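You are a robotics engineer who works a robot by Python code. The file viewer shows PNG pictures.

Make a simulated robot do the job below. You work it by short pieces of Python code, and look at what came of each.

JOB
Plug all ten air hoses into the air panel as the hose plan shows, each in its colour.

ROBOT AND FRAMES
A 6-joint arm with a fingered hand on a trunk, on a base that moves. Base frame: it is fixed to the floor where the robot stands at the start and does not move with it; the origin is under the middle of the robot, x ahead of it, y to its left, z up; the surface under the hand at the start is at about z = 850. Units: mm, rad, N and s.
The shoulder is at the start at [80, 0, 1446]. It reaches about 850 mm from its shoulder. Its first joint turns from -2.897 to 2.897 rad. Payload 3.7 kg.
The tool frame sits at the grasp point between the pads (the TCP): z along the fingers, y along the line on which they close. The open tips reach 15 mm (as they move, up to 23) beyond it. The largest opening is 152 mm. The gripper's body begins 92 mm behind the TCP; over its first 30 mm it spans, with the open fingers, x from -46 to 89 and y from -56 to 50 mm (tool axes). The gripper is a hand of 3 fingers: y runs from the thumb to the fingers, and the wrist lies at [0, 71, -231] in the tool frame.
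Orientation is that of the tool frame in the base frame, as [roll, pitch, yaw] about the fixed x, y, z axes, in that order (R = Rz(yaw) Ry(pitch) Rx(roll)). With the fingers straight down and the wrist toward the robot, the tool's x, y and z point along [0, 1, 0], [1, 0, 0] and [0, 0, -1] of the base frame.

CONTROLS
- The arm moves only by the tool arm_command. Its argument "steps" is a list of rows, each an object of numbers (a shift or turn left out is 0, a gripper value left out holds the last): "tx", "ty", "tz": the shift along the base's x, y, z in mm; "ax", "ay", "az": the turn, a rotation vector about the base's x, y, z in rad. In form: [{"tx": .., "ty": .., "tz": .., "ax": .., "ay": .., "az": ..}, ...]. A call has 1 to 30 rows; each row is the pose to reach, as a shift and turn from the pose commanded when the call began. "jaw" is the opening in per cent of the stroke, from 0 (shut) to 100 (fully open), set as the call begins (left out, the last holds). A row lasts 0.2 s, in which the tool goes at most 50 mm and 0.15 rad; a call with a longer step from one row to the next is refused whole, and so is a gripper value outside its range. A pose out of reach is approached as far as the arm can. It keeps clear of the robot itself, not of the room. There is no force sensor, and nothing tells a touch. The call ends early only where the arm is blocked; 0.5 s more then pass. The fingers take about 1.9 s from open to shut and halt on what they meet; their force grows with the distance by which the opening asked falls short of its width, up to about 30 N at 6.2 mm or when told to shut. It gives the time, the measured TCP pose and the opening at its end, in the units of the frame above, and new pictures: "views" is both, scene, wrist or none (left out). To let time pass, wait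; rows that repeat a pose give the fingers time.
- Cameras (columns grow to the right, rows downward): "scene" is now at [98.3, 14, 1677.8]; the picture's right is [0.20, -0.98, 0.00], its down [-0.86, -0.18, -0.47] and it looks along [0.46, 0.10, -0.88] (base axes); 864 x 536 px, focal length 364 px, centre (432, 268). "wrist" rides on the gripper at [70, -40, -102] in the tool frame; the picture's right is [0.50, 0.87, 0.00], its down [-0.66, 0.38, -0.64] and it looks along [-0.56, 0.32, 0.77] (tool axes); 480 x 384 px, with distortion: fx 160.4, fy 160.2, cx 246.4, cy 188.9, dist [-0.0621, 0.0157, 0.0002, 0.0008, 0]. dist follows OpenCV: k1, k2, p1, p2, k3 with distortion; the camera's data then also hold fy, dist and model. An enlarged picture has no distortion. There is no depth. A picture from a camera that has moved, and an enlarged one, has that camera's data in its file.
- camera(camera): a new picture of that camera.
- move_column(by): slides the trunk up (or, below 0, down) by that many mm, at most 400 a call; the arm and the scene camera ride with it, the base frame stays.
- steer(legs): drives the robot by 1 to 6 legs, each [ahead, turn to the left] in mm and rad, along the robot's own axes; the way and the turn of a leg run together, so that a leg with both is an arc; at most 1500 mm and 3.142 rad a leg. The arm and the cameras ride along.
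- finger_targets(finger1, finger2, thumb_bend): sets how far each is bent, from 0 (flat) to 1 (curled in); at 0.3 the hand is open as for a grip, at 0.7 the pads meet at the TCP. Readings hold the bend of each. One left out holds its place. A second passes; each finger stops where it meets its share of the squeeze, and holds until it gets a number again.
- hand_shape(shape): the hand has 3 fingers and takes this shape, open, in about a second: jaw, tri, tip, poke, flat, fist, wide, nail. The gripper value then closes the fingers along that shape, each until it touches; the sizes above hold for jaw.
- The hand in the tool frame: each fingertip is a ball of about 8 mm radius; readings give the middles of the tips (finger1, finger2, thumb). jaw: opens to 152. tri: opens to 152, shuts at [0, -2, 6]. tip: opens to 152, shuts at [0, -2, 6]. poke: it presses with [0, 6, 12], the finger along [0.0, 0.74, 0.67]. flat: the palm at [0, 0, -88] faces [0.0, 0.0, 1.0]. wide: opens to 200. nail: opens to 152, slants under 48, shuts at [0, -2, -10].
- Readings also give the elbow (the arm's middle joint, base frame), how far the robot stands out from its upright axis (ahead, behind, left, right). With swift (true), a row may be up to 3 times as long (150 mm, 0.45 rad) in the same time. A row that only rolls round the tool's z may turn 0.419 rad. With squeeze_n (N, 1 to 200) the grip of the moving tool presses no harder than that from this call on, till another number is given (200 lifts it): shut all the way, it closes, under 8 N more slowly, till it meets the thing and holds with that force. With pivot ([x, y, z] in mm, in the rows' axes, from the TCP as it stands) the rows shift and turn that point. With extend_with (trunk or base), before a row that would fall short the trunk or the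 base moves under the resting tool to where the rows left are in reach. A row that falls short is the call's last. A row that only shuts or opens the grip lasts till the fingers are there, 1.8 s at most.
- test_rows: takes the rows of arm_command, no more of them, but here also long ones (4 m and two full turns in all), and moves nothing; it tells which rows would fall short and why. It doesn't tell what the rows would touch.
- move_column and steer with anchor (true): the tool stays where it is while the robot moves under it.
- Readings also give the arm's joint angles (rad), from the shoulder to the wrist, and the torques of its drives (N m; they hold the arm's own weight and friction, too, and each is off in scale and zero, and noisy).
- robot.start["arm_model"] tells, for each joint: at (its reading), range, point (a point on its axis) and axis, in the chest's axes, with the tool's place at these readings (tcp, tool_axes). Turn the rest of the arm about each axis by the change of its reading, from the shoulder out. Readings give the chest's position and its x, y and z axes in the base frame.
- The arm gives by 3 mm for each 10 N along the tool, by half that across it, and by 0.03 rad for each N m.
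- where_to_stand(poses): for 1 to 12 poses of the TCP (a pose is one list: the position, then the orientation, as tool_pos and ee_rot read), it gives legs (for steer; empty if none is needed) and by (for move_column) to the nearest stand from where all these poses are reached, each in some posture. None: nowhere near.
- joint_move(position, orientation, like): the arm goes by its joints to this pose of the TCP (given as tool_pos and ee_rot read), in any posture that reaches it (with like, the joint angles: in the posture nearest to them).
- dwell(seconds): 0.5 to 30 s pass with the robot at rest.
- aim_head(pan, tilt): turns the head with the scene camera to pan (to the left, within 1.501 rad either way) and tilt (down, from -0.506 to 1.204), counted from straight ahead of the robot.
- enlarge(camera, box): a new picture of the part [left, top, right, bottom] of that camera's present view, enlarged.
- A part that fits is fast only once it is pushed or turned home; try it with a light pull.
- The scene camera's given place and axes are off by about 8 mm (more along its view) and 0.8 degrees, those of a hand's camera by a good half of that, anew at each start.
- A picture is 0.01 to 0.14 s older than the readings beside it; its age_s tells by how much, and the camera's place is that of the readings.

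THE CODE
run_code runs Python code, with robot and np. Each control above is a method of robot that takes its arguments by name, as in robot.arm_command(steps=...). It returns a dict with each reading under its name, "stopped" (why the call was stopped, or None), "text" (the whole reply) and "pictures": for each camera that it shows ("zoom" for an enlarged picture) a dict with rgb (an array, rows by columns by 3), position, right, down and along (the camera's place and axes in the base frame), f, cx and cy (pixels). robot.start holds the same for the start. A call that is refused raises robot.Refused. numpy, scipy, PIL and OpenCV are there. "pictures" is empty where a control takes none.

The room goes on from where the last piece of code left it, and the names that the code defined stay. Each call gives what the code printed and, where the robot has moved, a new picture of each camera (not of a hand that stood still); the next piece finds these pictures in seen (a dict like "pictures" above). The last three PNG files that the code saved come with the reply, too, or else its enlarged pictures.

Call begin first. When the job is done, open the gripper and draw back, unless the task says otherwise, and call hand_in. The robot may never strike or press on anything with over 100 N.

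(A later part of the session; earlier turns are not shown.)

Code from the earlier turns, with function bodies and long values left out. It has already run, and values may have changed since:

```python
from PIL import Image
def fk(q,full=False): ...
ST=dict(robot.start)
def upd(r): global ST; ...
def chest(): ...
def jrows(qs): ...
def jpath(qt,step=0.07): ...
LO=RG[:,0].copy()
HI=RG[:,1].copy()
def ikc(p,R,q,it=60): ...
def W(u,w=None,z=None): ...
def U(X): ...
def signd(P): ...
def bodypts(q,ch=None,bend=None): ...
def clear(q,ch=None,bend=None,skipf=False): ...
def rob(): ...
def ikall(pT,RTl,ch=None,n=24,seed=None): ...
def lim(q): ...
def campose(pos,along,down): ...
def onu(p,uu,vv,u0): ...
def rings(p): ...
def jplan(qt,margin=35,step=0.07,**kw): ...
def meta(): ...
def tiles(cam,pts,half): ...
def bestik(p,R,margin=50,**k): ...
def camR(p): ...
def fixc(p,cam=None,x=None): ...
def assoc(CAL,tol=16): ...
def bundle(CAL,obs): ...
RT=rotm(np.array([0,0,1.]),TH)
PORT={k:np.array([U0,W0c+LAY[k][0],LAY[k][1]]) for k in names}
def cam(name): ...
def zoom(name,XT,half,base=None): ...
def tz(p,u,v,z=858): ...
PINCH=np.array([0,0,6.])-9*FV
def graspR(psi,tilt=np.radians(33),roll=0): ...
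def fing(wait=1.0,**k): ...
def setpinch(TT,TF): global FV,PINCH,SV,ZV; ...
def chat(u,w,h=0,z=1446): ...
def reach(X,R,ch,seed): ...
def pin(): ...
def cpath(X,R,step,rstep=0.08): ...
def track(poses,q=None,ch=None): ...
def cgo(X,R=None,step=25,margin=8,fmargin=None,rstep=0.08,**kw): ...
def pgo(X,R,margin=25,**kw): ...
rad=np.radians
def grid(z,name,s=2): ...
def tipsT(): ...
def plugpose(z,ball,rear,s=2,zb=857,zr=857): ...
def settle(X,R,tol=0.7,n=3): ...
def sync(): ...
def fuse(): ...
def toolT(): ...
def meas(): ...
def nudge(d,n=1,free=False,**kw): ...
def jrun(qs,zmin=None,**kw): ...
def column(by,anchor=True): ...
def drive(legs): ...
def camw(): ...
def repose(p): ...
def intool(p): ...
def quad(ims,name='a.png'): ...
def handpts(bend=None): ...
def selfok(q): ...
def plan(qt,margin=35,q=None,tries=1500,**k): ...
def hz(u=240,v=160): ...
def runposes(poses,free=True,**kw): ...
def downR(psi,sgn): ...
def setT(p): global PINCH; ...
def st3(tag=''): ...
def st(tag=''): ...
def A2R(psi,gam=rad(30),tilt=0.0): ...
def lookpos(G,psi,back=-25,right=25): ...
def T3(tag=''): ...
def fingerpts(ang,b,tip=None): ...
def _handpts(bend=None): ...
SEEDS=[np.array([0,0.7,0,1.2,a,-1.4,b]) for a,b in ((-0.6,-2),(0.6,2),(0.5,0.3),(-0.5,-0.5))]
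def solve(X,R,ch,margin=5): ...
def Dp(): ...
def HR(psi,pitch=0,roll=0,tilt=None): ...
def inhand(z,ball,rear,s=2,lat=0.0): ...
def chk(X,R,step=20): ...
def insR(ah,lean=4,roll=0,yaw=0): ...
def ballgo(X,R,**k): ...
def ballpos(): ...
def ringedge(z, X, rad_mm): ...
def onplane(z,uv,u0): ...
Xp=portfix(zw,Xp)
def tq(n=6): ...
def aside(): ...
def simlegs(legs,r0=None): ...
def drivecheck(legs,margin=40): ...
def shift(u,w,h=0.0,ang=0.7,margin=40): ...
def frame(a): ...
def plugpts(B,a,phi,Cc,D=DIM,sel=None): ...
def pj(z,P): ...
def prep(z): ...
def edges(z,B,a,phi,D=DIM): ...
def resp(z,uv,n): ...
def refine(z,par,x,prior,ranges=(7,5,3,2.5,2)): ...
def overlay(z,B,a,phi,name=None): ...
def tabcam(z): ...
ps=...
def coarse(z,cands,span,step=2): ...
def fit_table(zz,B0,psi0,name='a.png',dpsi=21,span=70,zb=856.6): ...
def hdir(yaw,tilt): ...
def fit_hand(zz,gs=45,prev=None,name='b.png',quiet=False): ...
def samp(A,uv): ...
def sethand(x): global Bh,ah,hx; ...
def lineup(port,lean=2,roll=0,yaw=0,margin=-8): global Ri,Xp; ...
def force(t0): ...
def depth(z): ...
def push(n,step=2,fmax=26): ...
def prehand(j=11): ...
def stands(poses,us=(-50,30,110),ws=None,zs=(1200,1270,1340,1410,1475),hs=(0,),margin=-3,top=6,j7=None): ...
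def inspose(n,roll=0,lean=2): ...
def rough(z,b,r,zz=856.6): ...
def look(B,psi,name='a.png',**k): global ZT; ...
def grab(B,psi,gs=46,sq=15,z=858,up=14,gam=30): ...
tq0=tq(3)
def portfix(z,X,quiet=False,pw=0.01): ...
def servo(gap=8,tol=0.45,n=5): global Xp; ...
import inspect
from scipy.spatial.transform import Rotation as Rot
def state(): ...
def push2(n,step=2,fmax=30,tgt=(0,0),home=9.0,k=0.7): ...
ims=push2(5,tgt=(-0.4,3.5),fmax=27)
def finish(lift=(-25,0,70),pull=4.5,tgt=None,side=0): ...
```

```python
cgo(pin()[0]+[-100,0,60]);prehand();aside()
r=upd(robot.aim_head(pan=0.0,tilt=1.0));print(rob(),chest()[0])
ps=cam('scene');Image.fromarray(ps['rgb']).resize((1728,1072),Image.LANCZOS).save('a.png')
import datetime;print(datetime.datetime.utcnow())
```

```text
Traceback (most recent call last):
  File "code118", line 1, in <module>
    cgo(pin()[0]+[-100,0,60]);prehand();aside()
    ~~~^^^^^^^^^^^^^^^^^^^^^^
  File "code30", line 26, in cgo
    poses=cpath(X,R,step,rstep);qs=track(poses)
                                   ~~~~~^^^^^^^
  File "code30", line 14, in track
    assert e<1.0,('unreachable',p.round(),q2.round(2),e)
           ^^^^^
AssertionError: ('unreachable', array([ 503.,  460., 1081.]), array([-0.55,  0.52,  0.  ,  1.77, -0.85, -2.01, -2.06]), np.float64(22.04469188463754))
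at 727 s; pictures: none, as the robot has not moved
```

```python
print(np.round(ST['joint angles'],2),LO,HI)
cgo(pin()[0]+[-40,0,0],HR(0,10,0));prehand();aside()
r=upd(robot.aim_head(pan=0.0,tilt=1.0));print(rob(),chest()[0])
ps=cam('scene');Image.fromarray(ps['rgb']).resize((1728,1072),Image.LANCZOS).save('a.png')
```

```text
[-0.5   0.57  0.    1.56 -0.78 -1.93 -1.97] [-2.862 -1.152  0.     0.035 -2.862 -2.007 -3.002] [2.862 2.164 0.    2.566 2.862 0.96  3.002]
27.4 731.6 26.6 [1.0, 0.72, 0.58] [[-18.5, -10.9, -46.4], [-14.0, 7.8, -10.1], [0.4, -15.5, -9.7]]
[ 21.298 304.618  -0.006] [ -38.5  303.  1444.2]
at 740 s; pictures: scene, wrist, a.png
```

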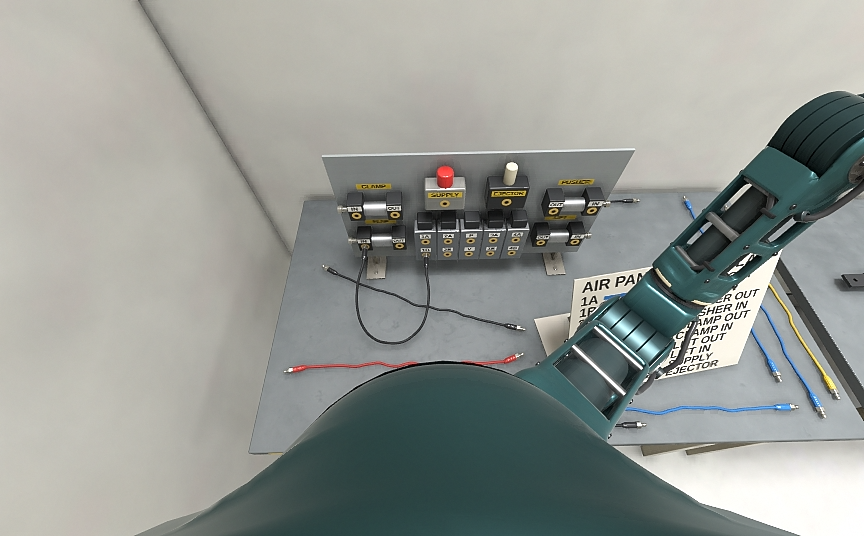

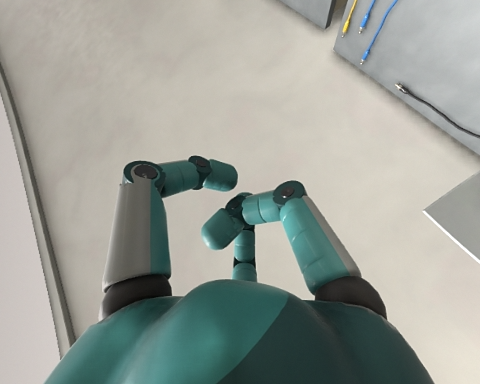

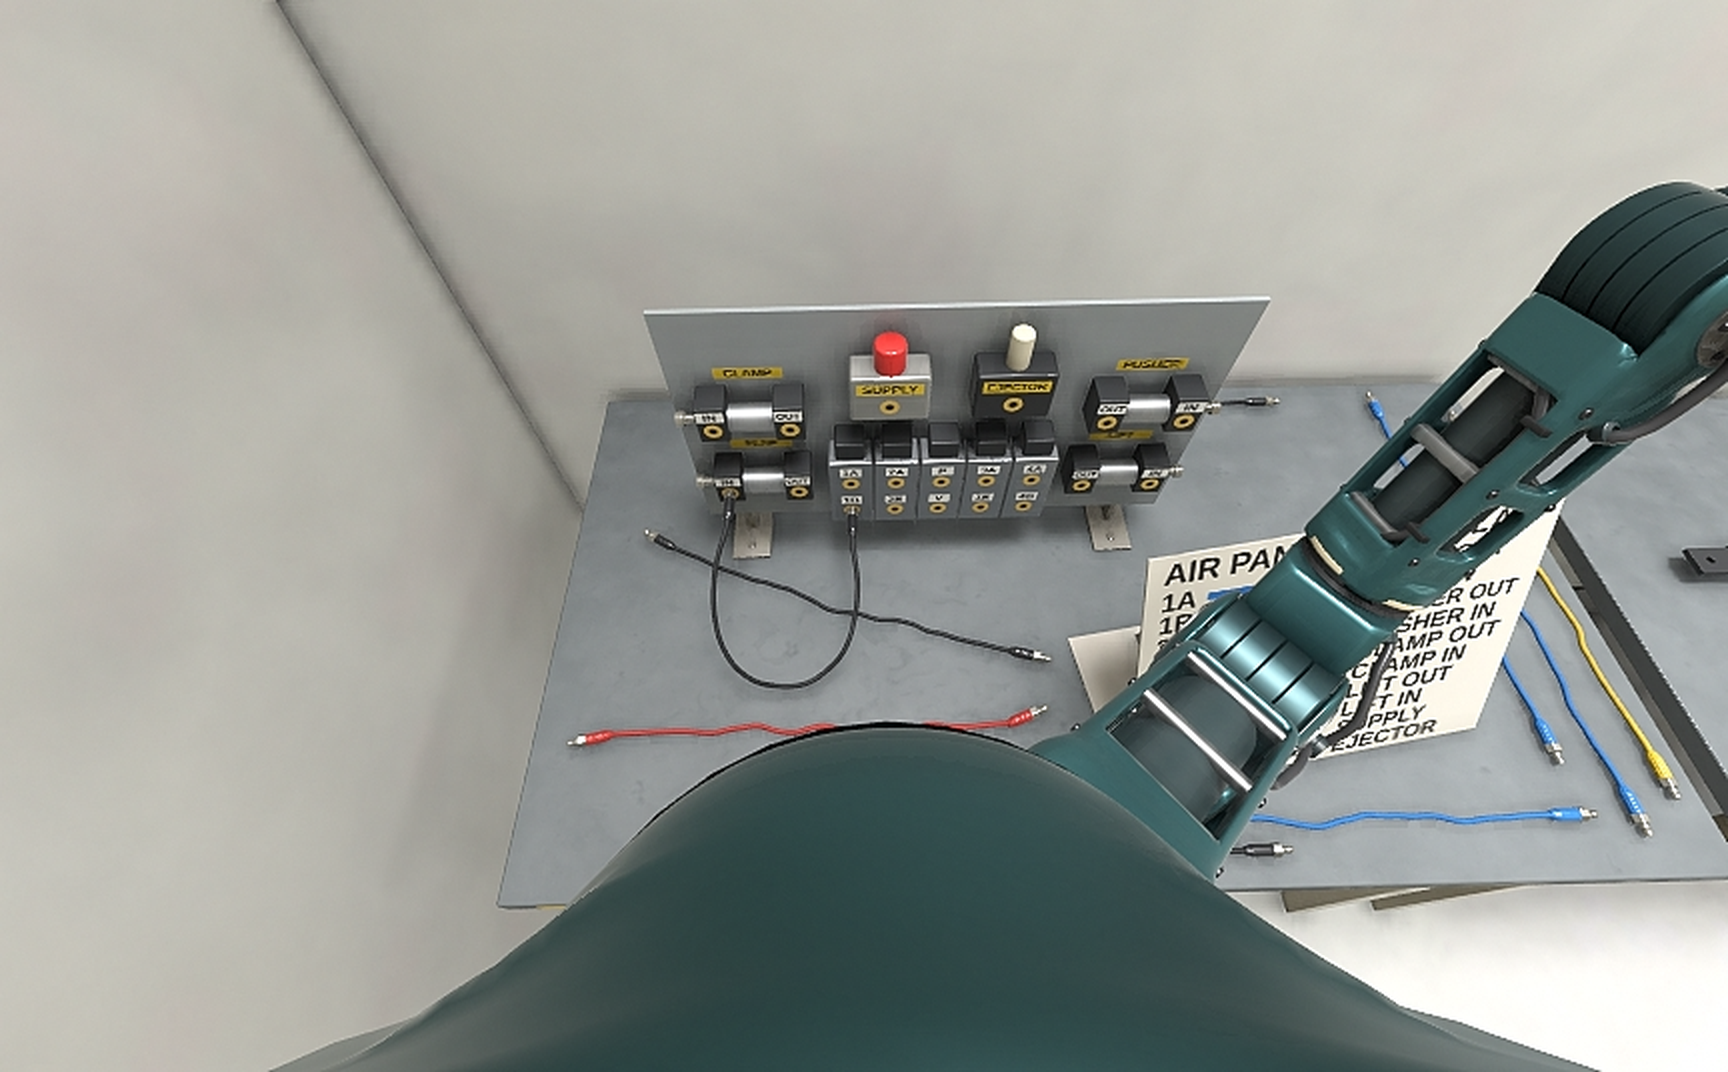

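```python
ch=chat(0,200,0,1444)
for z in (1300,1400):
  for pitch in (0,30,45,60,75):
    row_=[]
    for u in (250,300,350,400,450,500):
        b=solve(np.array([u,200.,z]),HR(0,pitch),ch,5);row_.append('%5.2f'%b[0] if b else '  -  ')
    print(z,pitch,row_)
b=solve(np.array([400,200.,1400]),HR(0,60),ch,5);print(b)
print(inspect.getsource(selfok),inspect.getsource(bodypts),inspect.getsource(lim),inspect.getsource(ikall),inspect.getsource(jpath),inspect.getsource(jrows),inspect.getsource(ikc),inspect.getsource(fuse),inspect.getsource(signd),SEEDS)
```

```text
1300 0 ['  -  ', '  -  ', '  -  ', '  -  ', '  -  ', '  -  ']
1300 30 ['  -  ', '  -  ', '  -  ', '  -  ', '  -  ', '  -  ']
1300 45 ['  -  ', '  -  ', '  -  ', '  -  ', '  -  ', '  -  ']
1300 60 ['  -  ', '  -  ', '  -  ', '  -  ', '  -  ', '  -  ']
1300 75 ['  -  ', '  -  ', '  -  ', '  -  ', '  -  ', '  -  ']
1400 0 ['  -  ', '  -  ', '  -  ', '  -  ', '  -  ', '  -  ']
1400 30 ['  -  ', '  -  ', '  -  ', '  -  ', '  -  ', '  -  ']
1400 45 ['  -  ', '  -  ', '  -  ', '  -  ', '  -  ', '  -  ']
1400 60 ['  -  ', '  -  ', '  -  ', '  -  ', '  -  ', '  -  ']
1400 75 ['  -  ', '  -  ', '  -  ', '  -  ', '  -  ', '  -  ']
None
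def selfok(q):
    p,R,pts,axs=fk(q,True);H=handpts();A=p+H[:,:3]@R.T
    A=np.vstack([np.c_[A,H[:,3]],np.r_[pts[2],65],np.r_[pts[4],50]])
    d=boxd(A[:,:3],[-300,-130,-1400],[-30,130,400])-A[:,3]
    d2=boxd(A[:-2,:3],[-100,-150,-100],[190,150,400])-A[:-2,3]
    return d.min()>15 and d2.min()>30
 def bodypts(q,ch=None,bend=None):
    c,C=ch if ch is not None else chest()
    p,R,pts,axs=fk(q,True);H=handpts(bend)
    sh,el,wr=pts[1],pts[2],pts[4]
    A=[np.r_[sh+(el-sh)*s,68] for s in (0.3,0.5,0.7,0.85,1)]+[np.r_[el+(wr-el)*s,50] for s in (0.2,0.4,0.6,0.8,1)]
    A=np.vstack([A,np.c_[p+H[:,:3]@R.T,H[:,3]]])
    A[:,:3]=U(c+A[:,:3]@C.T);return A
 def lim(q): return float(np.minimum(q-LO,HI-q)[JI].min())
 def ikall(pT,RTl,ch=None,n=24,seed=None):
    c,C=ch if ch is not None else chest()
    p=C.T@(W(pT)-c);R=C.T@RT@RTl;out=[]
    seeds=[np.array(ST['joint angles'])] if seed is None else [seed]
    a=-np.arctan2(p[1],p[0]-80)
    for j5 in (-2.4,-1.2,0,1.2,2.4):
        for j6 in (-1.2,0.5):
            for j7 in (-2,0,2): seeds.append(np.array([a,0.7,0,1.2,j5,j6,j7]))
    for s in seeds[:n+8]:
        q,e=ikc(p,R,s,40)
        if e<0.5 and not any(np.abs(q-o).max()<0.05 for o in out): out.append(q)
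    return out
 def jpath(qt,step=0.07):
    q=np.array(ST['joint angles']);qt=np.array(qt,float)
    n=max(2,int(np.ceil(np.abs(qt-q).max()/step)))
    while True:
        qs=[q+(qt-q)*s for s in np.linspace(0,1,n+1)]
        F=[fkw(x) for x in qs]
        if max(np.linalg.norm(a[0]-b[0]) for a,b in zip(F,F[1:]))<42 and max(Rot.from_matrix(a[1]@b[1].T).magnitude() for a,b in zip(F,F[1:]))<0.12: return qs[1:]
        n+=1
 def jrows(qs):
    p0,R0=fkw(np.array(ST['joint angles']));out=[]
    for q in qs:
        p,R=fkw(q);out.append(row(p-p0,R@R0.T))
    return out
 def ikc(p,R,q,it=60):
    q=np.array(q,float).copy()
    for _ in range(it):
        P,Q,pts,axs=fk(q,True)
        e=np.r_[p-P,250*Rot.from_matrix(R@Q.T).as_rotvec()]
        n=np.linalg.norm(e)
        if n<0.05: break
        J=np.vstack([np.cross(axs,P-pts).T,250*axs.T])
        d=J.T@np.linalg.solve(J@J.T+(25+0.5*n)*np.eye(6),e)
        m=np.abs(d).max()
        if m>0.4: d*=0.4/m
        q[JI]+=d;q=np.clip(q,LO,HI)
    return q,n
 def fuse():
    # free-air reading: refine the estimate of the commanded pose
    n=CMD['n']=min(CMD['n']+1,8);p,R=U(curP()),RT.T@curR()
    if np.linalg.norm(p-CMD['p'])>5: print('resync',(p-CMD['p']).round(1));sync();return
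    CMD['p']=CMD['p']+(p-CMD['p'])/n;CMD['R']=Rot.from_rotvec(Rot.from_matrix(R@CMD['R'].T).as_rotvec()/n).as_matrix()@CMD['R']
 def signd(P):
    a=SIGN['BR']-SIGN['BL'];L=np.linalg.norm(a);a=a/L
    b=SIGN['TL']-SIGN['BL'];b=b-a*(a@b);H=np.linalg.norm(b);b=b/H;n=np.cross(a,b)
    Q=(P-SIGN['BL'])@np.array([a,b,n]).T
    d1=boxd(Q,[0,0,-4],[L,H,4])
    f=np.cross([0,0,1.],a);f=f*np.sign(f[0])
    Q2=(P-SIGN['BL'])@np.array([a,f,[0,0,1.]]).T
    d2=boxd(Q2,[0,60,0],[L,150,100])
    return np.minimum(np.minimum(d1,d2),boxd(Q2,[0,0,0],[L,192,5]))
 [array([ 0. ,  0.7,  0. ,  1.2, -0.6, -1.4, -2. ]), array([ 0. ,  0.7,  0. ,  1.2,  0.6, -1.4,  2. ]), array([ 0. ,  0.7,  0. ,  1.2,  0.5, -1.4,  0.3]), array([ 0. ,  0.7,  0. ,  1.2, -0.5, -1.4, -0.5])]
at 740 s; pictures: none, as the robot has not moved
```

```python
np.set_printoptions(linewidth=200,suppress=True)
p,R,pts,axs=fk(np.zeros(7),True);print(p.round(),R.round(2),pts.round(),axs.round(2))
for z in (1300,1400):
  for pitch in (0,45,75):
    for u in (350,450,550):
        R=HR(0,pitch);X=np.array([u,200.,z]);qs=ikall(X-R@PINCH,R,ch)
        print(z,pitch,u,[(q.round(1).tolist(),selfok(q),clear(q,ch,skipf=True)[0]) for q in qs])
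```

```text
[ 174.   -0. -825.] [[-0.    0.77  0.64]
 [ 1.    0.    0.  ]
 [ 0.    0.64 -0.77]] [[  80.    0.   98.]
 [  80.    0.    0.]
 [ 115.    0. -341.]
 [  80.    0. -425.]
 [  80.   -0. -603.]
 [  80.   -0. -673.]] [[ 0.  0. -1.]
 [ 0. -1.  0.]
 [ 0. -1. -0.]
 [ 0.  0. -1.]
 [ 0. -1. -0.]
 [ 0.  0. -1.]]
1300 0 350 []
1300 0 450 []
1300 0 550 []
1300 45 350 []
1300 45 450 []
1300 45 550 [([-0.2, 0.6, 0.0, 2.4, -0.8, -1.8, -2.3], np.True_, 176.9)]
1300 75 350 []
1300 75 450 []
1300 75 550 [([-0.2, 0.2, 0.0, 2.4, -1.0, -1.1, -1.7], np.True_, 158.9)]
1400 0 350 []
1400 0 450 []
1400 0 550 []
1400 45 350 []
1400 45 450 []
1400 45 550 [([-0.2, 0.9, 0.0, 2.4, -0.9, -2.0, -2.5], np.True_, 190.9)]
1400 75 350 []
1400 75 450 []
1400 75 550 [([-0.2, 0.5, 0.0, 2.5, -0.8, -1.4, -2.1], np.True_, 202.2)]
at 740 s; pictures: none, as the robot has not moved
```

```python
def solve2(X,R,ch,margin=5,seed=None):
    c,C=ch;p=C.T@(W(np.array(X,float)-R@PINCH)-c);best=None
    for s in ([seed] if seed is not None else SEEDS[:1]+[np.array([0,0.6,0,2.2,-0.9,-1.4,-2.0])]):
        s=s.copy()
        if seed is None: s[0]=-np.arctan2(p[1],p[0]-80)
        q,e=ikc(p,C.T@RT@R,s,40)
        if e<0.5:
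            m=min(lim(q),q[3]-0.25,q[1]+0.3);cl=clear(q,ch,skipf=True)[0]
            if cl>margin and selfok(q) and (best is None or m>best[0]): best=(m,q,cl)
    return best
ch=chat(-50,250,0,1470)
for X in ([450,250,1350],[450,450,1350],[450,50,1350]):
  print(X)
  for pitch in (0,20,40,60):
    row_=[]
    for roll in (-60,-45,-30,-15,0,15,30):
        b=solve2(X,HR(0,pitch,roll),ch,5);row_.append('%5.2f'%b[0] if b else '  -  ')
    print(pitch,row_)
print((HR(0,0,-30)@np.array([0,71,-231.])).round())
```

```text
[450, 250, 1350]
0 [' 0.09', ' 0.02', '  -  ', '  -  ', '  -  ', '  -  ', '  -  ']
20 [' 0.42', ' 0.31', ' 0.19', '  -  ', '  -  ', '  -  ', '  -  ']
40 [' 0.40', ' 0.41', ' 0.31', ' 0.14', '  -  ', '  -  ', '  -  ']
60 [' 0.34', ' 0.44', ' 0.26', ' 0.05', '  -  ', '  -  ', '  -  ']
[450, 450, 1350]
0 [' 0.02', '  -  ', '  -  ', '  -  ', '  -  ', '  -  ', '  -  ']
20 [' 0.02', ' 0.03', ' 0.01', '  -  ', '  -  ', '  -  ', '  -  ']
40 ['  -  ', ' 0.08', ' 0.13', ' 0.13', ' 0.09', '  -  ', '  -  ']
60 ['  -  ', ' 0.07', ' 0.21', ' 0.31', ' 0.34', ' 0.14', ' 0.02']
[450, 50, 1350]
0 ['  -  ', '  -  ', '  -  ', '  -  ', '  -  ', '  -  ', '  -  ']
20 [' 0.32', ' 0.15', ' 0.07', ' 0.02', '  -  ', '  -  ', '  -  ']
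40 [' 0.46', ' 0.28', ' 0.14', ' 0.09', ' 0.05', ' 0.03', ' 0.08']
60 [' 0.49', ' 0.26', ' 0.09', '  -  ', ' 0.01', ' 0.13', ' 0.32']
[-35. 169. 169.]
at 740 s; pictures: none, as the robot has not moved
```

```python
zs=zoom('scene',[470,330,856],135,ps);grid(zs,'a.png',1.5)
print(zs['rgb'].shape)
```

```text
(536, 864, 3)
at 740 s; pictures: a.png
```

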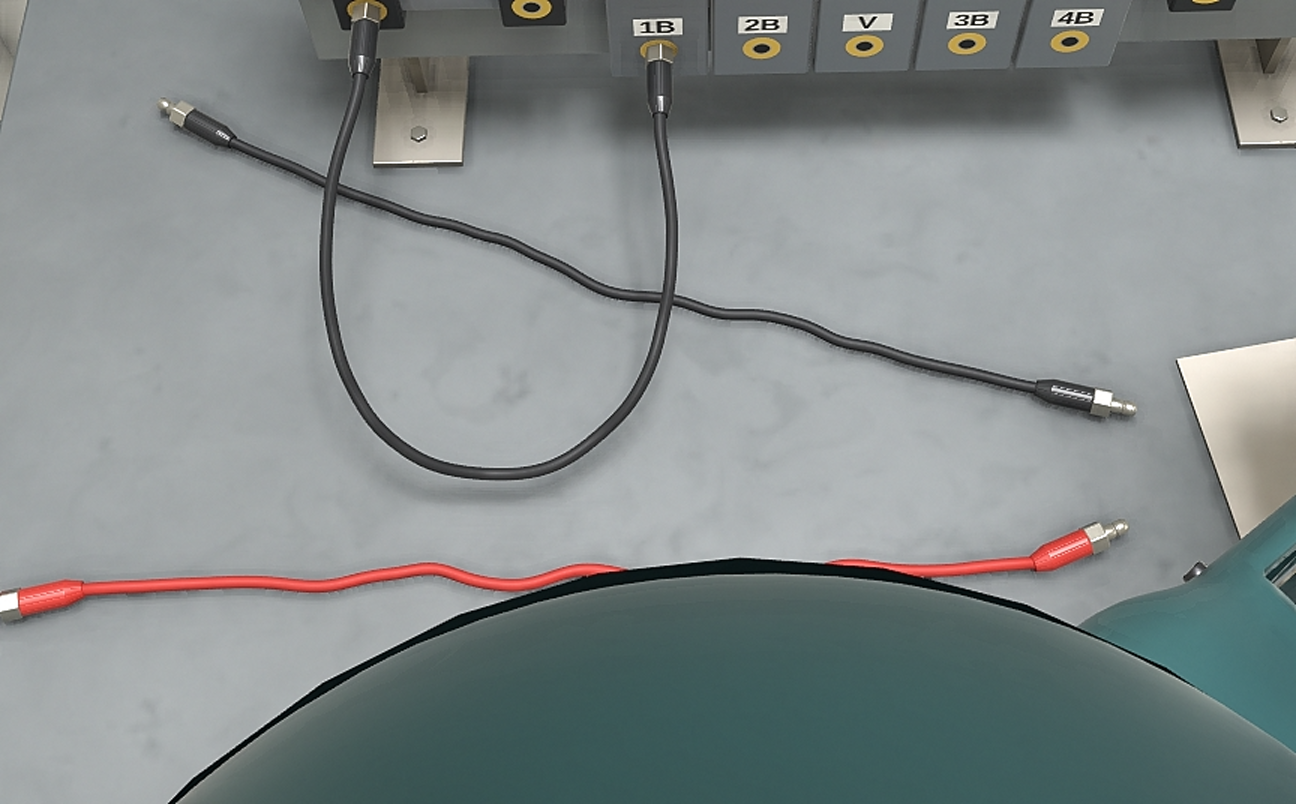

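```python
def rg(z,b,r,s=1.5): return rough(z,np.array(b)/s,np.array(r)/s)
Br,pr=rg(zs,(1130,409),(1035,387));Bl,pl=rg(zs,(165,104),(233,143))
def dv(psi): return np.array([np.cos(psi),np.sin(psi),0])
def G2(B,psi,gs=46): G=B-gs*dv(psi);G[2]=858;return G
ch=chest()
for nm,B,psi in (('r',Br,pr),('l',Bl,pl)):
    for sgn in (1,-1):
        R=downR(psi,sgn);X=G2(B,psi,30);print(nm,sgn,[(q.round(1).tolist(),clear(q,skipf=True)) for q in ikall(X-R@PINCH,R)])
print('A2 right');o=stands([(G2(Br,pr),A2R(pr))],us=(-100,-20,60,140),ws=(270,350,440),zs=(1330,1400,1475),hs=(0,-0.5),margin=-30)
```

```text
rough [459.7  86.8 856.6] -105.9 48.1
rough [657.  601.3 856.6] 57.1 49.6
r 1 [([0.5, 0.1, 0.0, 1.4, 0.2, -0.9, 2.8], (7.2, 'sign', 44))]
r -1 []
l 1 []
l -1 []
A2 right
(0.09, 60, 270, 0, 1475, array([ 0.28,  0.43,  0.  ,  0.88, -0.35, -1.92, -0.54]))
(0.06, 60, 270, -0.5, 1475, array([-0.32,  0.44,  0.  ,  0.87, -0.29, -1.94, -0.45]))
at 740 s; pictures: none, as the robot has not moved
```

```python
for dw in (0,30,60,90):
  for (u,w) in ((60,270),(60,305),(100,305),(40,380),(0,440)):
    c_=chat(u,w,0,1478);b=solve(G2(Br,pr)+[0,dw,0],A2R(pr),c_,-50)
    if b: print(dw,u,w,round(b[0],2),b[1].round(2),clear(b[1],c_,skipf=True))
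print(handpts().round())
```

```text
0 60 270 0.11 [ 0.28  0.44  0.    0.85 -0.35 -1.9  -0.53] (26.1, 'parts', 9)
0 60 305 0.17 [ 0.36  0.49  0.    0.76 -0.39 -1.84 -0.59] (26.1, 'parts', 9)
0 100 305 0.08 [ 0.39  0.33  0.    1.03 -0.42 -1.93 -0.67] (26.1, 'parts', 9)
30 60 270 0.06 [ 0.21  0.41  0.    0.91 -0.31 -1.95 -0.47] (26.1, 'parts', 9)
30 60 305 0.11 [ 0.29  0.45  0.    0.84 -0.35 -1.89 -0.54] (26.1, 'parts', 9)
30 100 305 0.03 [ 0.32  0.29  0.    1.1  -0.38 -1.97 -0.61] (26.1, 'parts', 9)
60 60 270 0.03 [ 0.14  0.39  0.    0.94 -0.26 -1.98 -0.41] (26.1, 'parts', 9)
60 60 305 0.07 [ 0.22  0.41  0.    0.9  -0.32 -1.94 -0.48] (26.1, 'parts', 9)
60 40 380 0.17 [ 0.37  0.67  0.    0.42 -0.38 -1.68 -0.54] (26.2, 'parts', 9)
90 60 270 0.0 [ 0.06  0.37  0.    0.96 -0.22 -2.   -0.33] (26.1, 'parts', 9)
90 60 305 0.03 [ 0.15  0.39  0.    0.94 -0.27 -1.97 -0.42] (26.1, 'parts', 9)
90 40 380 0.22 [ 0.31  0.58  0.    0.6  -0.35 -1.78 -0.52] (26.1, 'parts', 9)
[[  25.   14.  -69.   11.]
 [  21.   12.  -50.   11.]
 [  17.   10.  -30.   10.]
 [   9.    5.  -30.   10.]
 [   0.    0.  -30.    9.]
 [  -9.   -5.  -30.    9.]
 [ -12.   -7.  -35.    9.]
 [ -15.   -9.  -41.    8.]
 [ -19.  -11.  -46.    8.]
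 [ -36.   21.  -70.   11.]
 [ -43.   25.  -52.   11.]
 [ -50.   29.  -34.   10.]
 [ -44.   25.  -27.   10.]
 [ -37.   21.  -20.    9.]
 [ -30.   18.  -13.    9.]
 [ -25.   14.  -12.    9.]
 [ -19.   11.  -11.    8.]
 [ -14.    8.  -10.    8.]
 [   0.  -41.  -70.   11.]
 [   0.  -49.  -52.   11.]
 [   0.  -58.  -34.   10.]
 [   0.  -50.  -27.   10.]
 [   0.  -42.  -20.    9.]
 [   0.  -34.  -13.    9.]
 [   0.  -28.  -12.    9.]
 [   0.  -22.  -11.    8.]
 [   0.  -16.  -10.    8.]
 [   0.   -3. -125.   47.]
 [   0.  -30. -108.   26.]
 [  25.   18. -108.   28.]
 [ -25.   18. -108.   28.]
 [   0.    8. -152.   42.]
 [   0.   28. -180.   36.]
 [   0.   50. -205.   38.]
 [  74.  -43. -110.   20.]
 [  55.  -32. -115.   14.]]
at 740 s; pictures: none, as the robot has not moved
```

```python
shift(50,305);column(1478-chest()[0][2],False);print(chest()[0])
def look(B,psi,name='a.png',up=25,zl=905,**k):
    d=dv(psi);G=B-35*d;R=A2R(psi,rad(30),0);X=lookpos(G,psi,-32,-25);X[2]=zl
    try: cgo(X+[0,0,up],R,rstep=0.1,**k)
    except AssertionError as e: print('cart:',e);pgo(X+[0,0,up],R,margin=10)
    cgo(X,R);z=repose(zoom('wrist',B-22*d,40));global ZT;ZT=z
    return fit_table(z,B,psi,name)
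X=lookpos(Br-35*dv(pr),pr,-32,-25)
for dz in (0,25,40):
    b=solve(X+[0,0,dz],A2R(pr),chest(),-50);print(X,b and (b[0],b[1].round(2),clear(b[1])))
```

```text
rob [ 48.96 303.33  -0.01]
[ -10.3  309.1 1475.6]
[484.614  82.827 905.   ] (0.09829400928121079, array([ 0.43,  0.6 ,  0.  ,  0.77, -0.44, -1.91, -0.71]), (13.8, 'parts', 9))
[484.614  82.827 905.   ] None
[484.614  82.827 905.   ] None
at 741 s; pictures: scene, wrist
```

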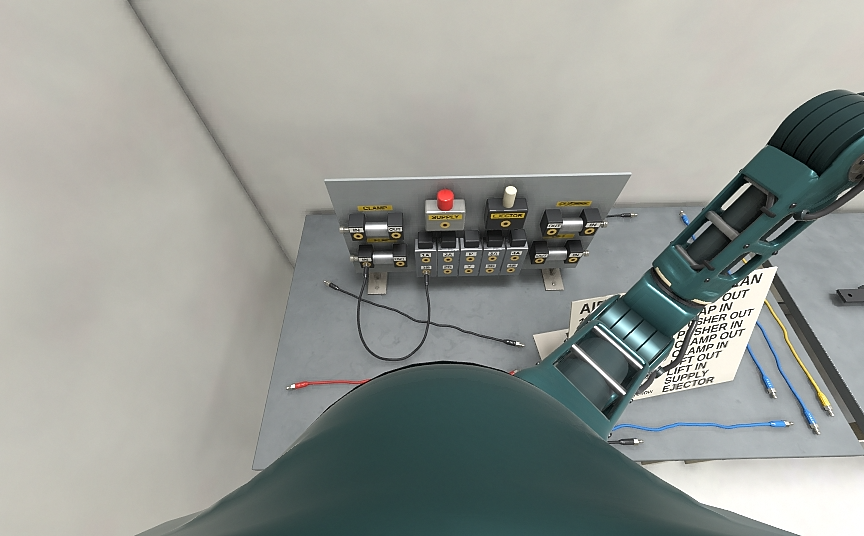

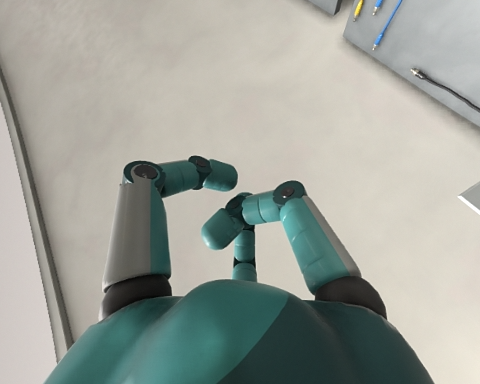

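```python
pgo([440,150,950],A2R(rad(-50)),margin=20)
cgo([465,105,905],A2R(rad(-90)))
X[2]=900;cgo(X,A2R(pr),margin=5);z=repose(zoom('wrist',Br-22*dv(pr),40));B,psi=fit_table(z,Br,pr)
```

```text
table fit [459.1  86.6 856.8] psi -105.6 pitch 0.7 score 76
at 752 s; pictures: scene, wrist, a.png
```

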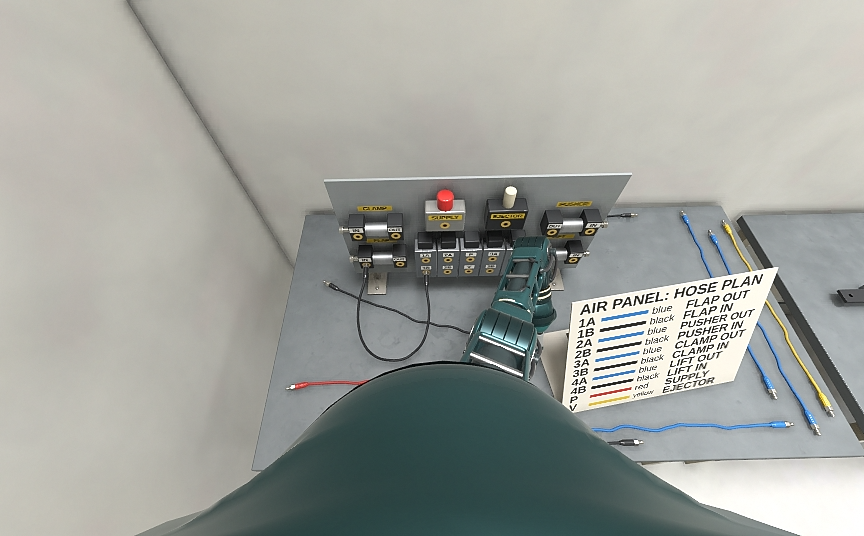

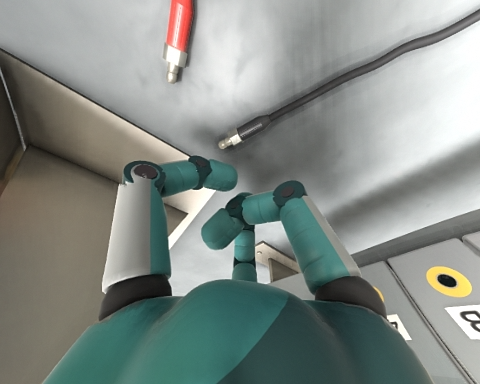

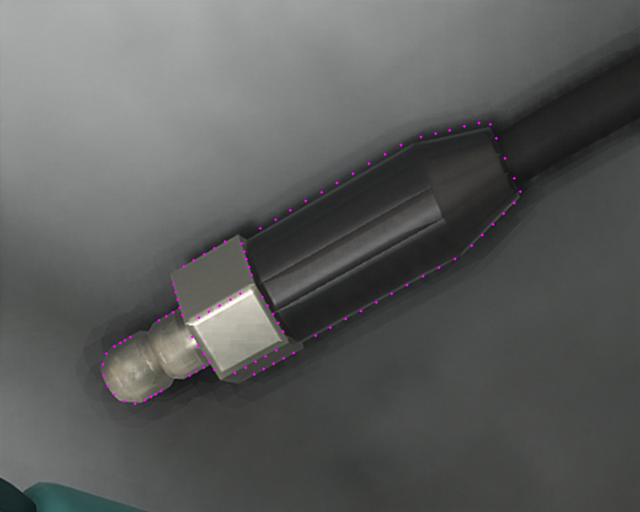

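```python
grab(B,psi)
```

```text
20.1 756.7 1.6 [0.82, 0.73, 0.6] [[-6.2, -2.6, -16.7], [-10.8, 5.8, -10.5], [-0.5, -11.4, -9.4]]
17.1 759.6 26.9 [1.0, 0.75, 0.91] [[-20.0, -11.2, -47.6], [-7.5, 4.9, -11.9], [0.0, -10.4, -10.5]]
at 760 s; pictures: scene, wrist, a.png
```

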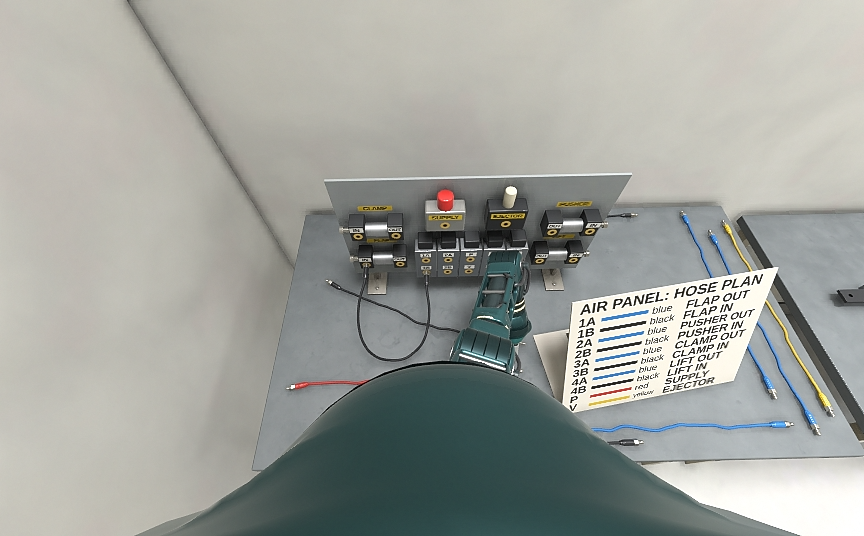

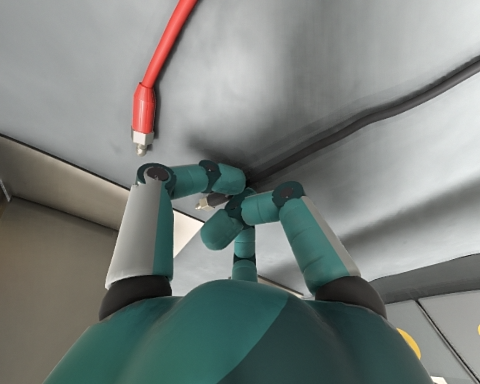

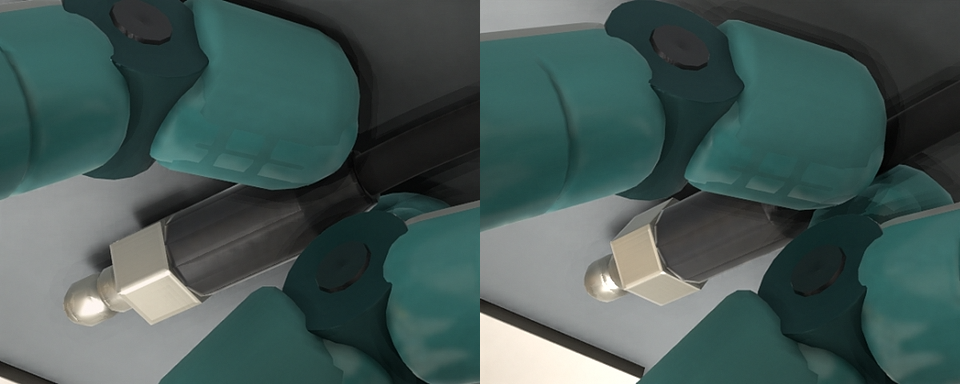

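```python
nudge([0,0,20],2);T3(Dp());x,s=fit_hand(hz(218,192),gs=47)
```

```text
17.1 760.4 26.9 [1.0, 0.75, 0.91] [[-20.0, -11.2, -47.6], [-7.5, 4.9, -11.9], [0.0, -10.4, -10.5]]
hand fit [-51.6 -22.6   2.7] yaw 22.6 tilt 9.1 gs 53.4 off [0.8 0.3 5.5] score 51
at 760 s; pictures: scene, wrist, b.png
```

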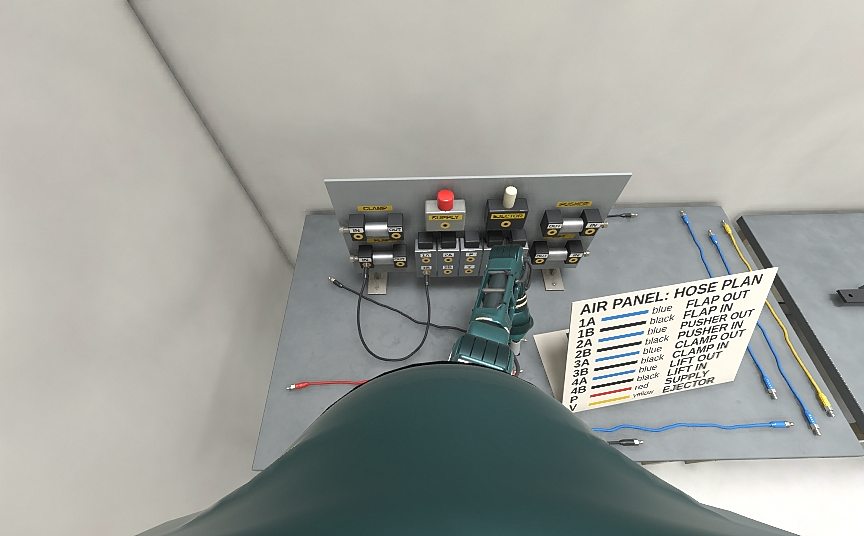

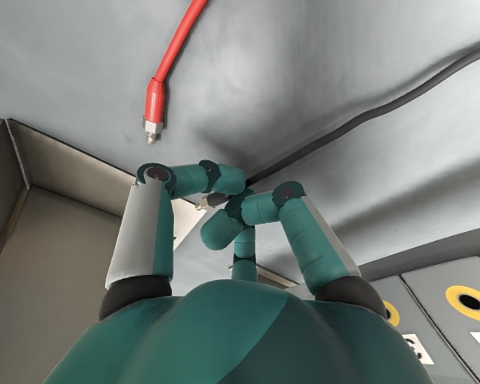

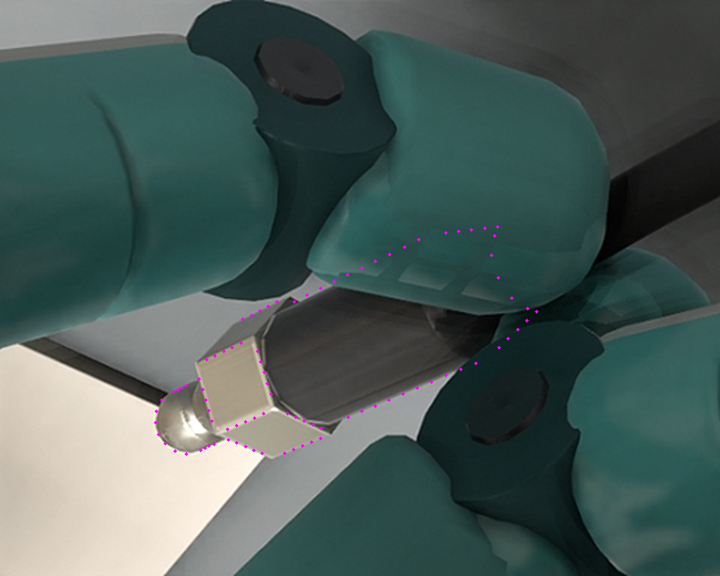

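```python
def putdown(z=860):
    X,R=pin();nudge([0,0,z-X[2]],max(2,int(abs(z-X[2])/8)))
    fing(finger2=0.6,thumb_bend=0.57,wait=0.5);nudge([0,0,25],3);prehand()
putdown(861)
X=lookpos(B-35*dv(psi),psi,-32,-25);X[2]=900;cgo(X,A2R(psi),margin=5);z=repose(zoom('wrist',B-22*dv(psi),40));B,psi=fit_table(z,B,psi)
```

```text
27.2 768.7 27.2 [1.0, 0.71, 0.58] [[-18.3, -10.8, -46.9], [-14.3, 7.6, -9.5], [-0.5, -15.8, -10.3]]
table fit [458.6  81.2 856.7] psi -102.1 pitch 1.9 score 64
at 770 s; pictures: scene, wrist, a.png
```

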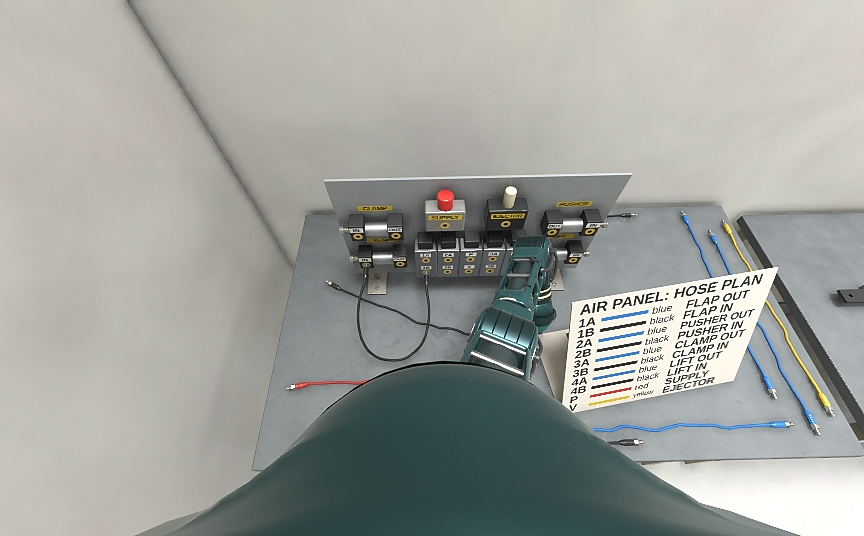

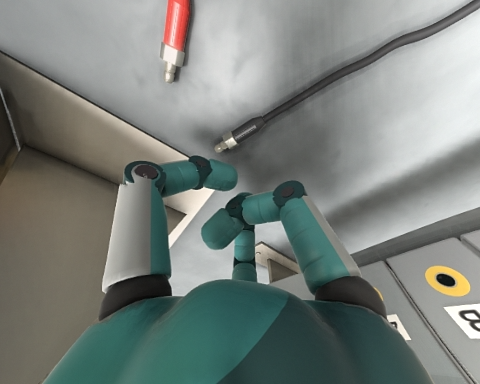

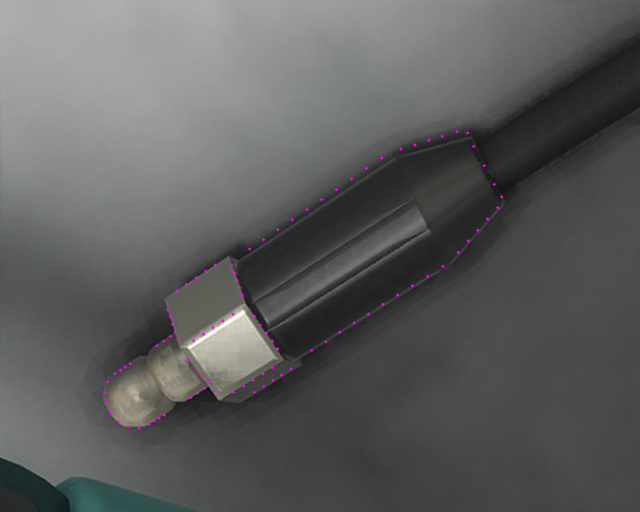

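```python
grab(B,psi,gs=44.5,z=857);nudge([0,0,15],2);x,s=fit_hand(hz(218,192),gs=48)
```

```text
22.8 773.3 4.4 [0.84, 0.73, 0.6] [[-6.4, -3.6, -20.2], [-12.1, 6.6, -10.0], [0.0, -12.7, -9.8]]
19.1 776.9 25.2 [1.0, 0.75, 0.95] [[-19.7, -10.9, -48.6], [-10.0, 5.3, -13.1], [0.2, -10.8, -12.0]]
hand fit [-48.  -27.   -8.7] yaw 29.7 tilt -1.3 gs 49.4 off [-0.3  0.2  5. ] score 52
at 778 s; pictures: scene, wrist, a.png, b.png
```

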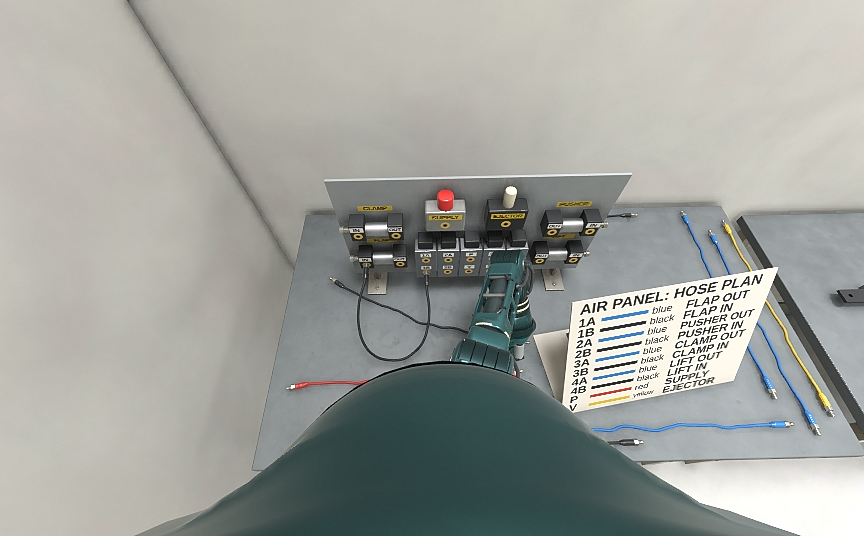

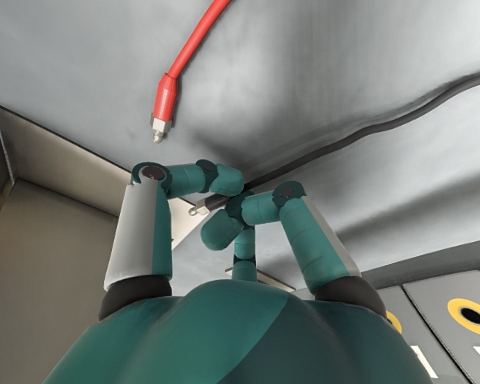

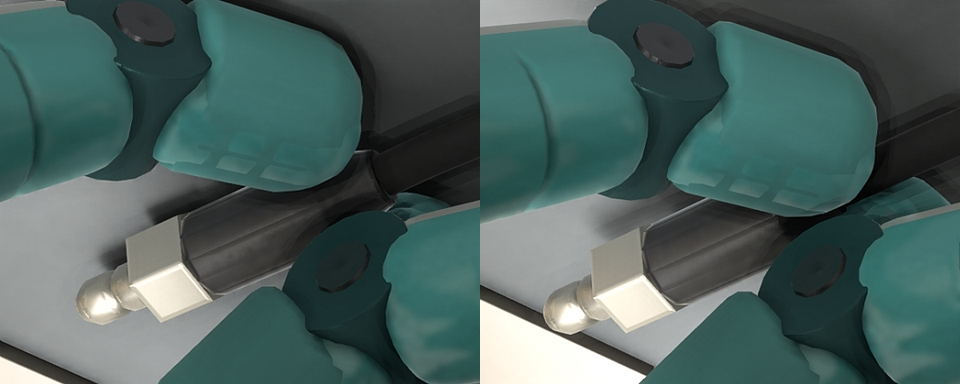

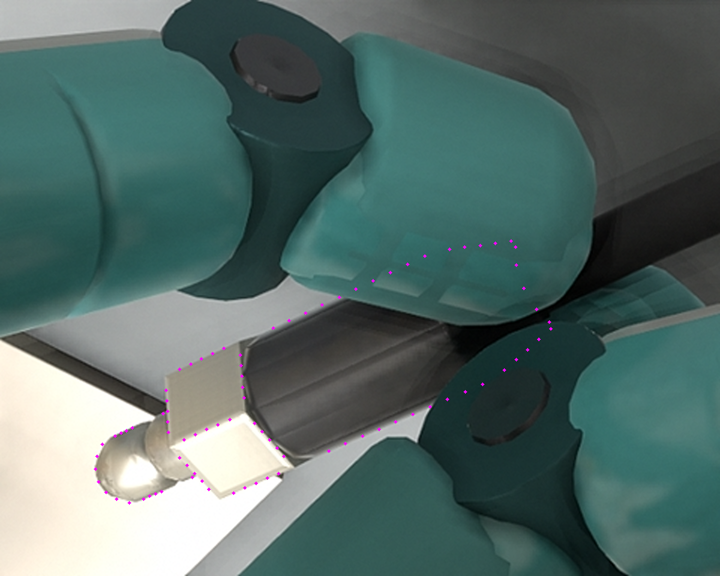

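```python
sethand(x);grab.__defaults__=(44.5,15,857,14,30)
def pre(n,back=22): return PORT[n]+[-49-back,0,4],HR(0,2,0)
for n in ('LIFT IN','4B'):
    print(n);o=stands([inspose(n),pre(n)],us=(-60,0,60,120),ws=(-100,0,100,200,300),zs=(1330,1400,1475),margin=-3,top=10)
```

```text
LIFT IN
(0.63, 0, 100, 0, 1475, array([ 0.15,  0.5 ,  0.  ,  1.3 , -0.54, -1.32, -2.23]))
(0.62, -60, 0, 0, 1475, array([-0.06,  0.71,  0.  ,  0.9 , -0.64, -1.29, -1.94]))
(np.float64(0.62), -60, 100, 0, 1475, array([ 0.13,  0.73,  0.  ,  0.87, -0.58, -1.16, -2.1 ]))
(0.56, -60, 200, 0, 1400, array([ 0.32,  0.83,  0.  ,  0.95, -0.46, -1.23, -2.37]))
(0.56, 0, 200, 0, 1475, array([ 0.36,  0.59,  0.  ,  1.14, -0.45, -1.16, -2.38]))
(0.52, -60, 100, 0, 1400, array([ 0.13,  0.74,  0.  ,  1.13, -0.54, -1.4 , -2.25]))
(np.float64(0.52), 60, 100, 0, 1475, array([ 0.17,  0.32,  0.  ,  1.6 , -0.52, -1.41, -2.31]))
(0.5, 0, 0, 0, 1475, array([-0.07,  0.49,  0.  ,  1.32, -0.62, -1.45, -2.05]))
(np.float64(0.49), -60, -100, 0, 1475, array([-0.25,  0.8 ,  0.  ,  0.74, -0.7 , -1.34, -1.73]))
(0.47, -60, 200, 0, 1330, array([ 0.32,  0.88,  0.  ,  1.11, -0.44, -1.42, -2.46]))
4B
(0.7, 0, 300, 0, 1475, array([ 0.27,  0.54,  0.  ,  1.07, -0.52, -1.1 , -2.24]))
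(np.float64(0.67), -60, 300, 0, 1400, array([ 0.24,  0.77,  0.  ,  0.92, -0.52, -1.18, -2.25]))
(np.float64(0.67), 0, 200, 0, 1475, array([ 0.06,  0.48,  0.  ,  1.18, -0.6 , -1.25, -2.07]))
(0.58, -60, 200, 0, 1400, array([ 0.05,  0.71,  0.  ,  1.04, -0.59, -1.33, -2.12]))
(0.57, 0, 100, 0, 1475, array([-0.16,  0.5 ,  0.  ,  1.14, -0.67, -1.37, -1.88]))
(0.57, 0, 300, 0, 1400, array([ 0.27,  0.56,  0.  ,  1.33, -0.47, -1.34, -2.38]))
(np.float64(0.55), 60, 300, 0, 1475, array([ 0.31,  0.34,  0.  ,  1.4 , -0.47, -1.2 , -2.35]))
(0.52, -60, 300, 0, 1330, array([ 0.24,  0.8 ,  0.  ,  1.12, -0.48, -1.39, -2.37]))
(0.49, 60, 300, 0, 1400, array([ 0.31,  0.38,  0.  ,  1.63, -0.44, -1.44, -2.47]))
(0.48, -60, 100, 0, 1400, array([-0.14,  0.73,  0.  ,  1.01, -0.65, -1.43, -1.95]))
at 778 s; pictures: none, as the robot has not moved
```

```python
def seg(A,Bp,step=25,rstep=0.08):
    (X0,R0),(X,R)=A,Bp;rv=Rot.from_matrix(R@R0.T).as_rotvec();n=max(1,int(np.ceil(max(np.linalg.norm(X-X0)/step,np.linalg.norm(rv)/rstep))))
    return [(X0+(X-X0)*s-(Rot.from_rotvec(rv*s).as_matrix()@R0)@PINCH,Rot.from_rotvec(rv*s).as_matrix()@R0) for s in np.linspace(0,1,n+1)[1:]]
def qscore(q,ch,margin):
    m=min(lim(q),q[3]-0.2,q[1]+0.5,abs(q[5])-0.15);cl=clear(q,ch,skipf=True)[0]
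    return m if (cl>margin and selfok(q)) else -1
def carryplan(wps,ch=None,q0=None,start=None,margin=12,Rf=None,pitches=(0,15,30,45,60),rolls=(-60,-45,-30,-15,0,15,30),good=0.25):
    # wps: (X, psi_deg, pitch|None, roll|None); picks the free tilts
    ch=ch or chest();c,C=ch;Rf=Rf or (lambda ps,pi,ro:HR(ps,pi,ro,0))
    layer=[(0.0,np.array(ST['joint angles']) if q0 is None else q0,start or pin(),[])]
    for X,ps,pi,ro in wps:
        X=np.array(X,float);new=[]
        for p_ in (pitches if pi is None else np.atleast_1d(pi)):
          for r_ in (rolls if ro is None else np.atleast_1d(ro)):
            R=Rf(ps,p_,r_);cand=sorted(((l[0]+0.15*Rot.from_matrix(R@l[2][1].T).magnitude()**2,i) for i,l in enumerate(layer)))[:2]
            for cost,i in cand:
                l=layer[i];q=l[1];m=9
                for p,Rs in seg(l[2],(X,R),70,0.25):
                    q2,e=ikc(C.T@(W(p)-c),C.T@RT@Rs,q,25)
                    if e>0.5 or np.abs(q2-q).max()>0.9: m=-1;break
                    q=q2;m=min(m,qscore(q,ch,margin))
                    if m<=0.01: break
                if m>0.01: new.append((cost+3*max(0,good-m)**2*10+0.02*(rad(p_)**2+rad(r_)**2),q,(X,R),l[3]+[(X,R,ps,p_,r_,round(float(m),2))]));break
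        assert new,('no way to',X,ps)
        layer=sorted(new,key=lambda a:a[0])[:10]
    b=layer[0];print([(w[0].round().tolist(),)+tuple(w[2:]) for w in b[3]],b[1].round(2));return b[3]
def carry(wps,step=25,margin=12,**k):
    pl=carryplan(wps,margin=margin,**k);A=pin();poses=[]
    for w in pl: poses+=seg(A,w[:2],step);A=w[:2]
    return runposes(poses)
def pic(pan=None,tilt=1.0,s=1.6,name='a.png'):
    global ps
    if pan is not None: upd(robot.aim_head(pan=pan,tilt=tilt))
    ps=cam('scene')
    if name: grid(ps,name,s)
carry([([430,140,900],-70,0,0),([300,120,910],-45,None,None),([200,60,940],-40,None,None)]);T3(Dp())
```

```text
[([430.0, 140.0, 900.0], -70, np.int64(0), np.int64(0), 0.06), ([300.0, 120.0, 910.0], -45, 0, 30, 0.27), ([200.0, 60.0, 940.0], -40, 0, 15, 0.26)] [ 1.39 -0.23  0.    2.06 -0.06 -1.35 -2.74]
18.9 782.9 24.7 [1.0, 0.75, 0.95] [[-19.7, -10.9, -48.6], [-10.0, 5.3, -13.1], [-0.4, -11.0, -13.1]]
at 783 s; pictures: scene, wrist
```

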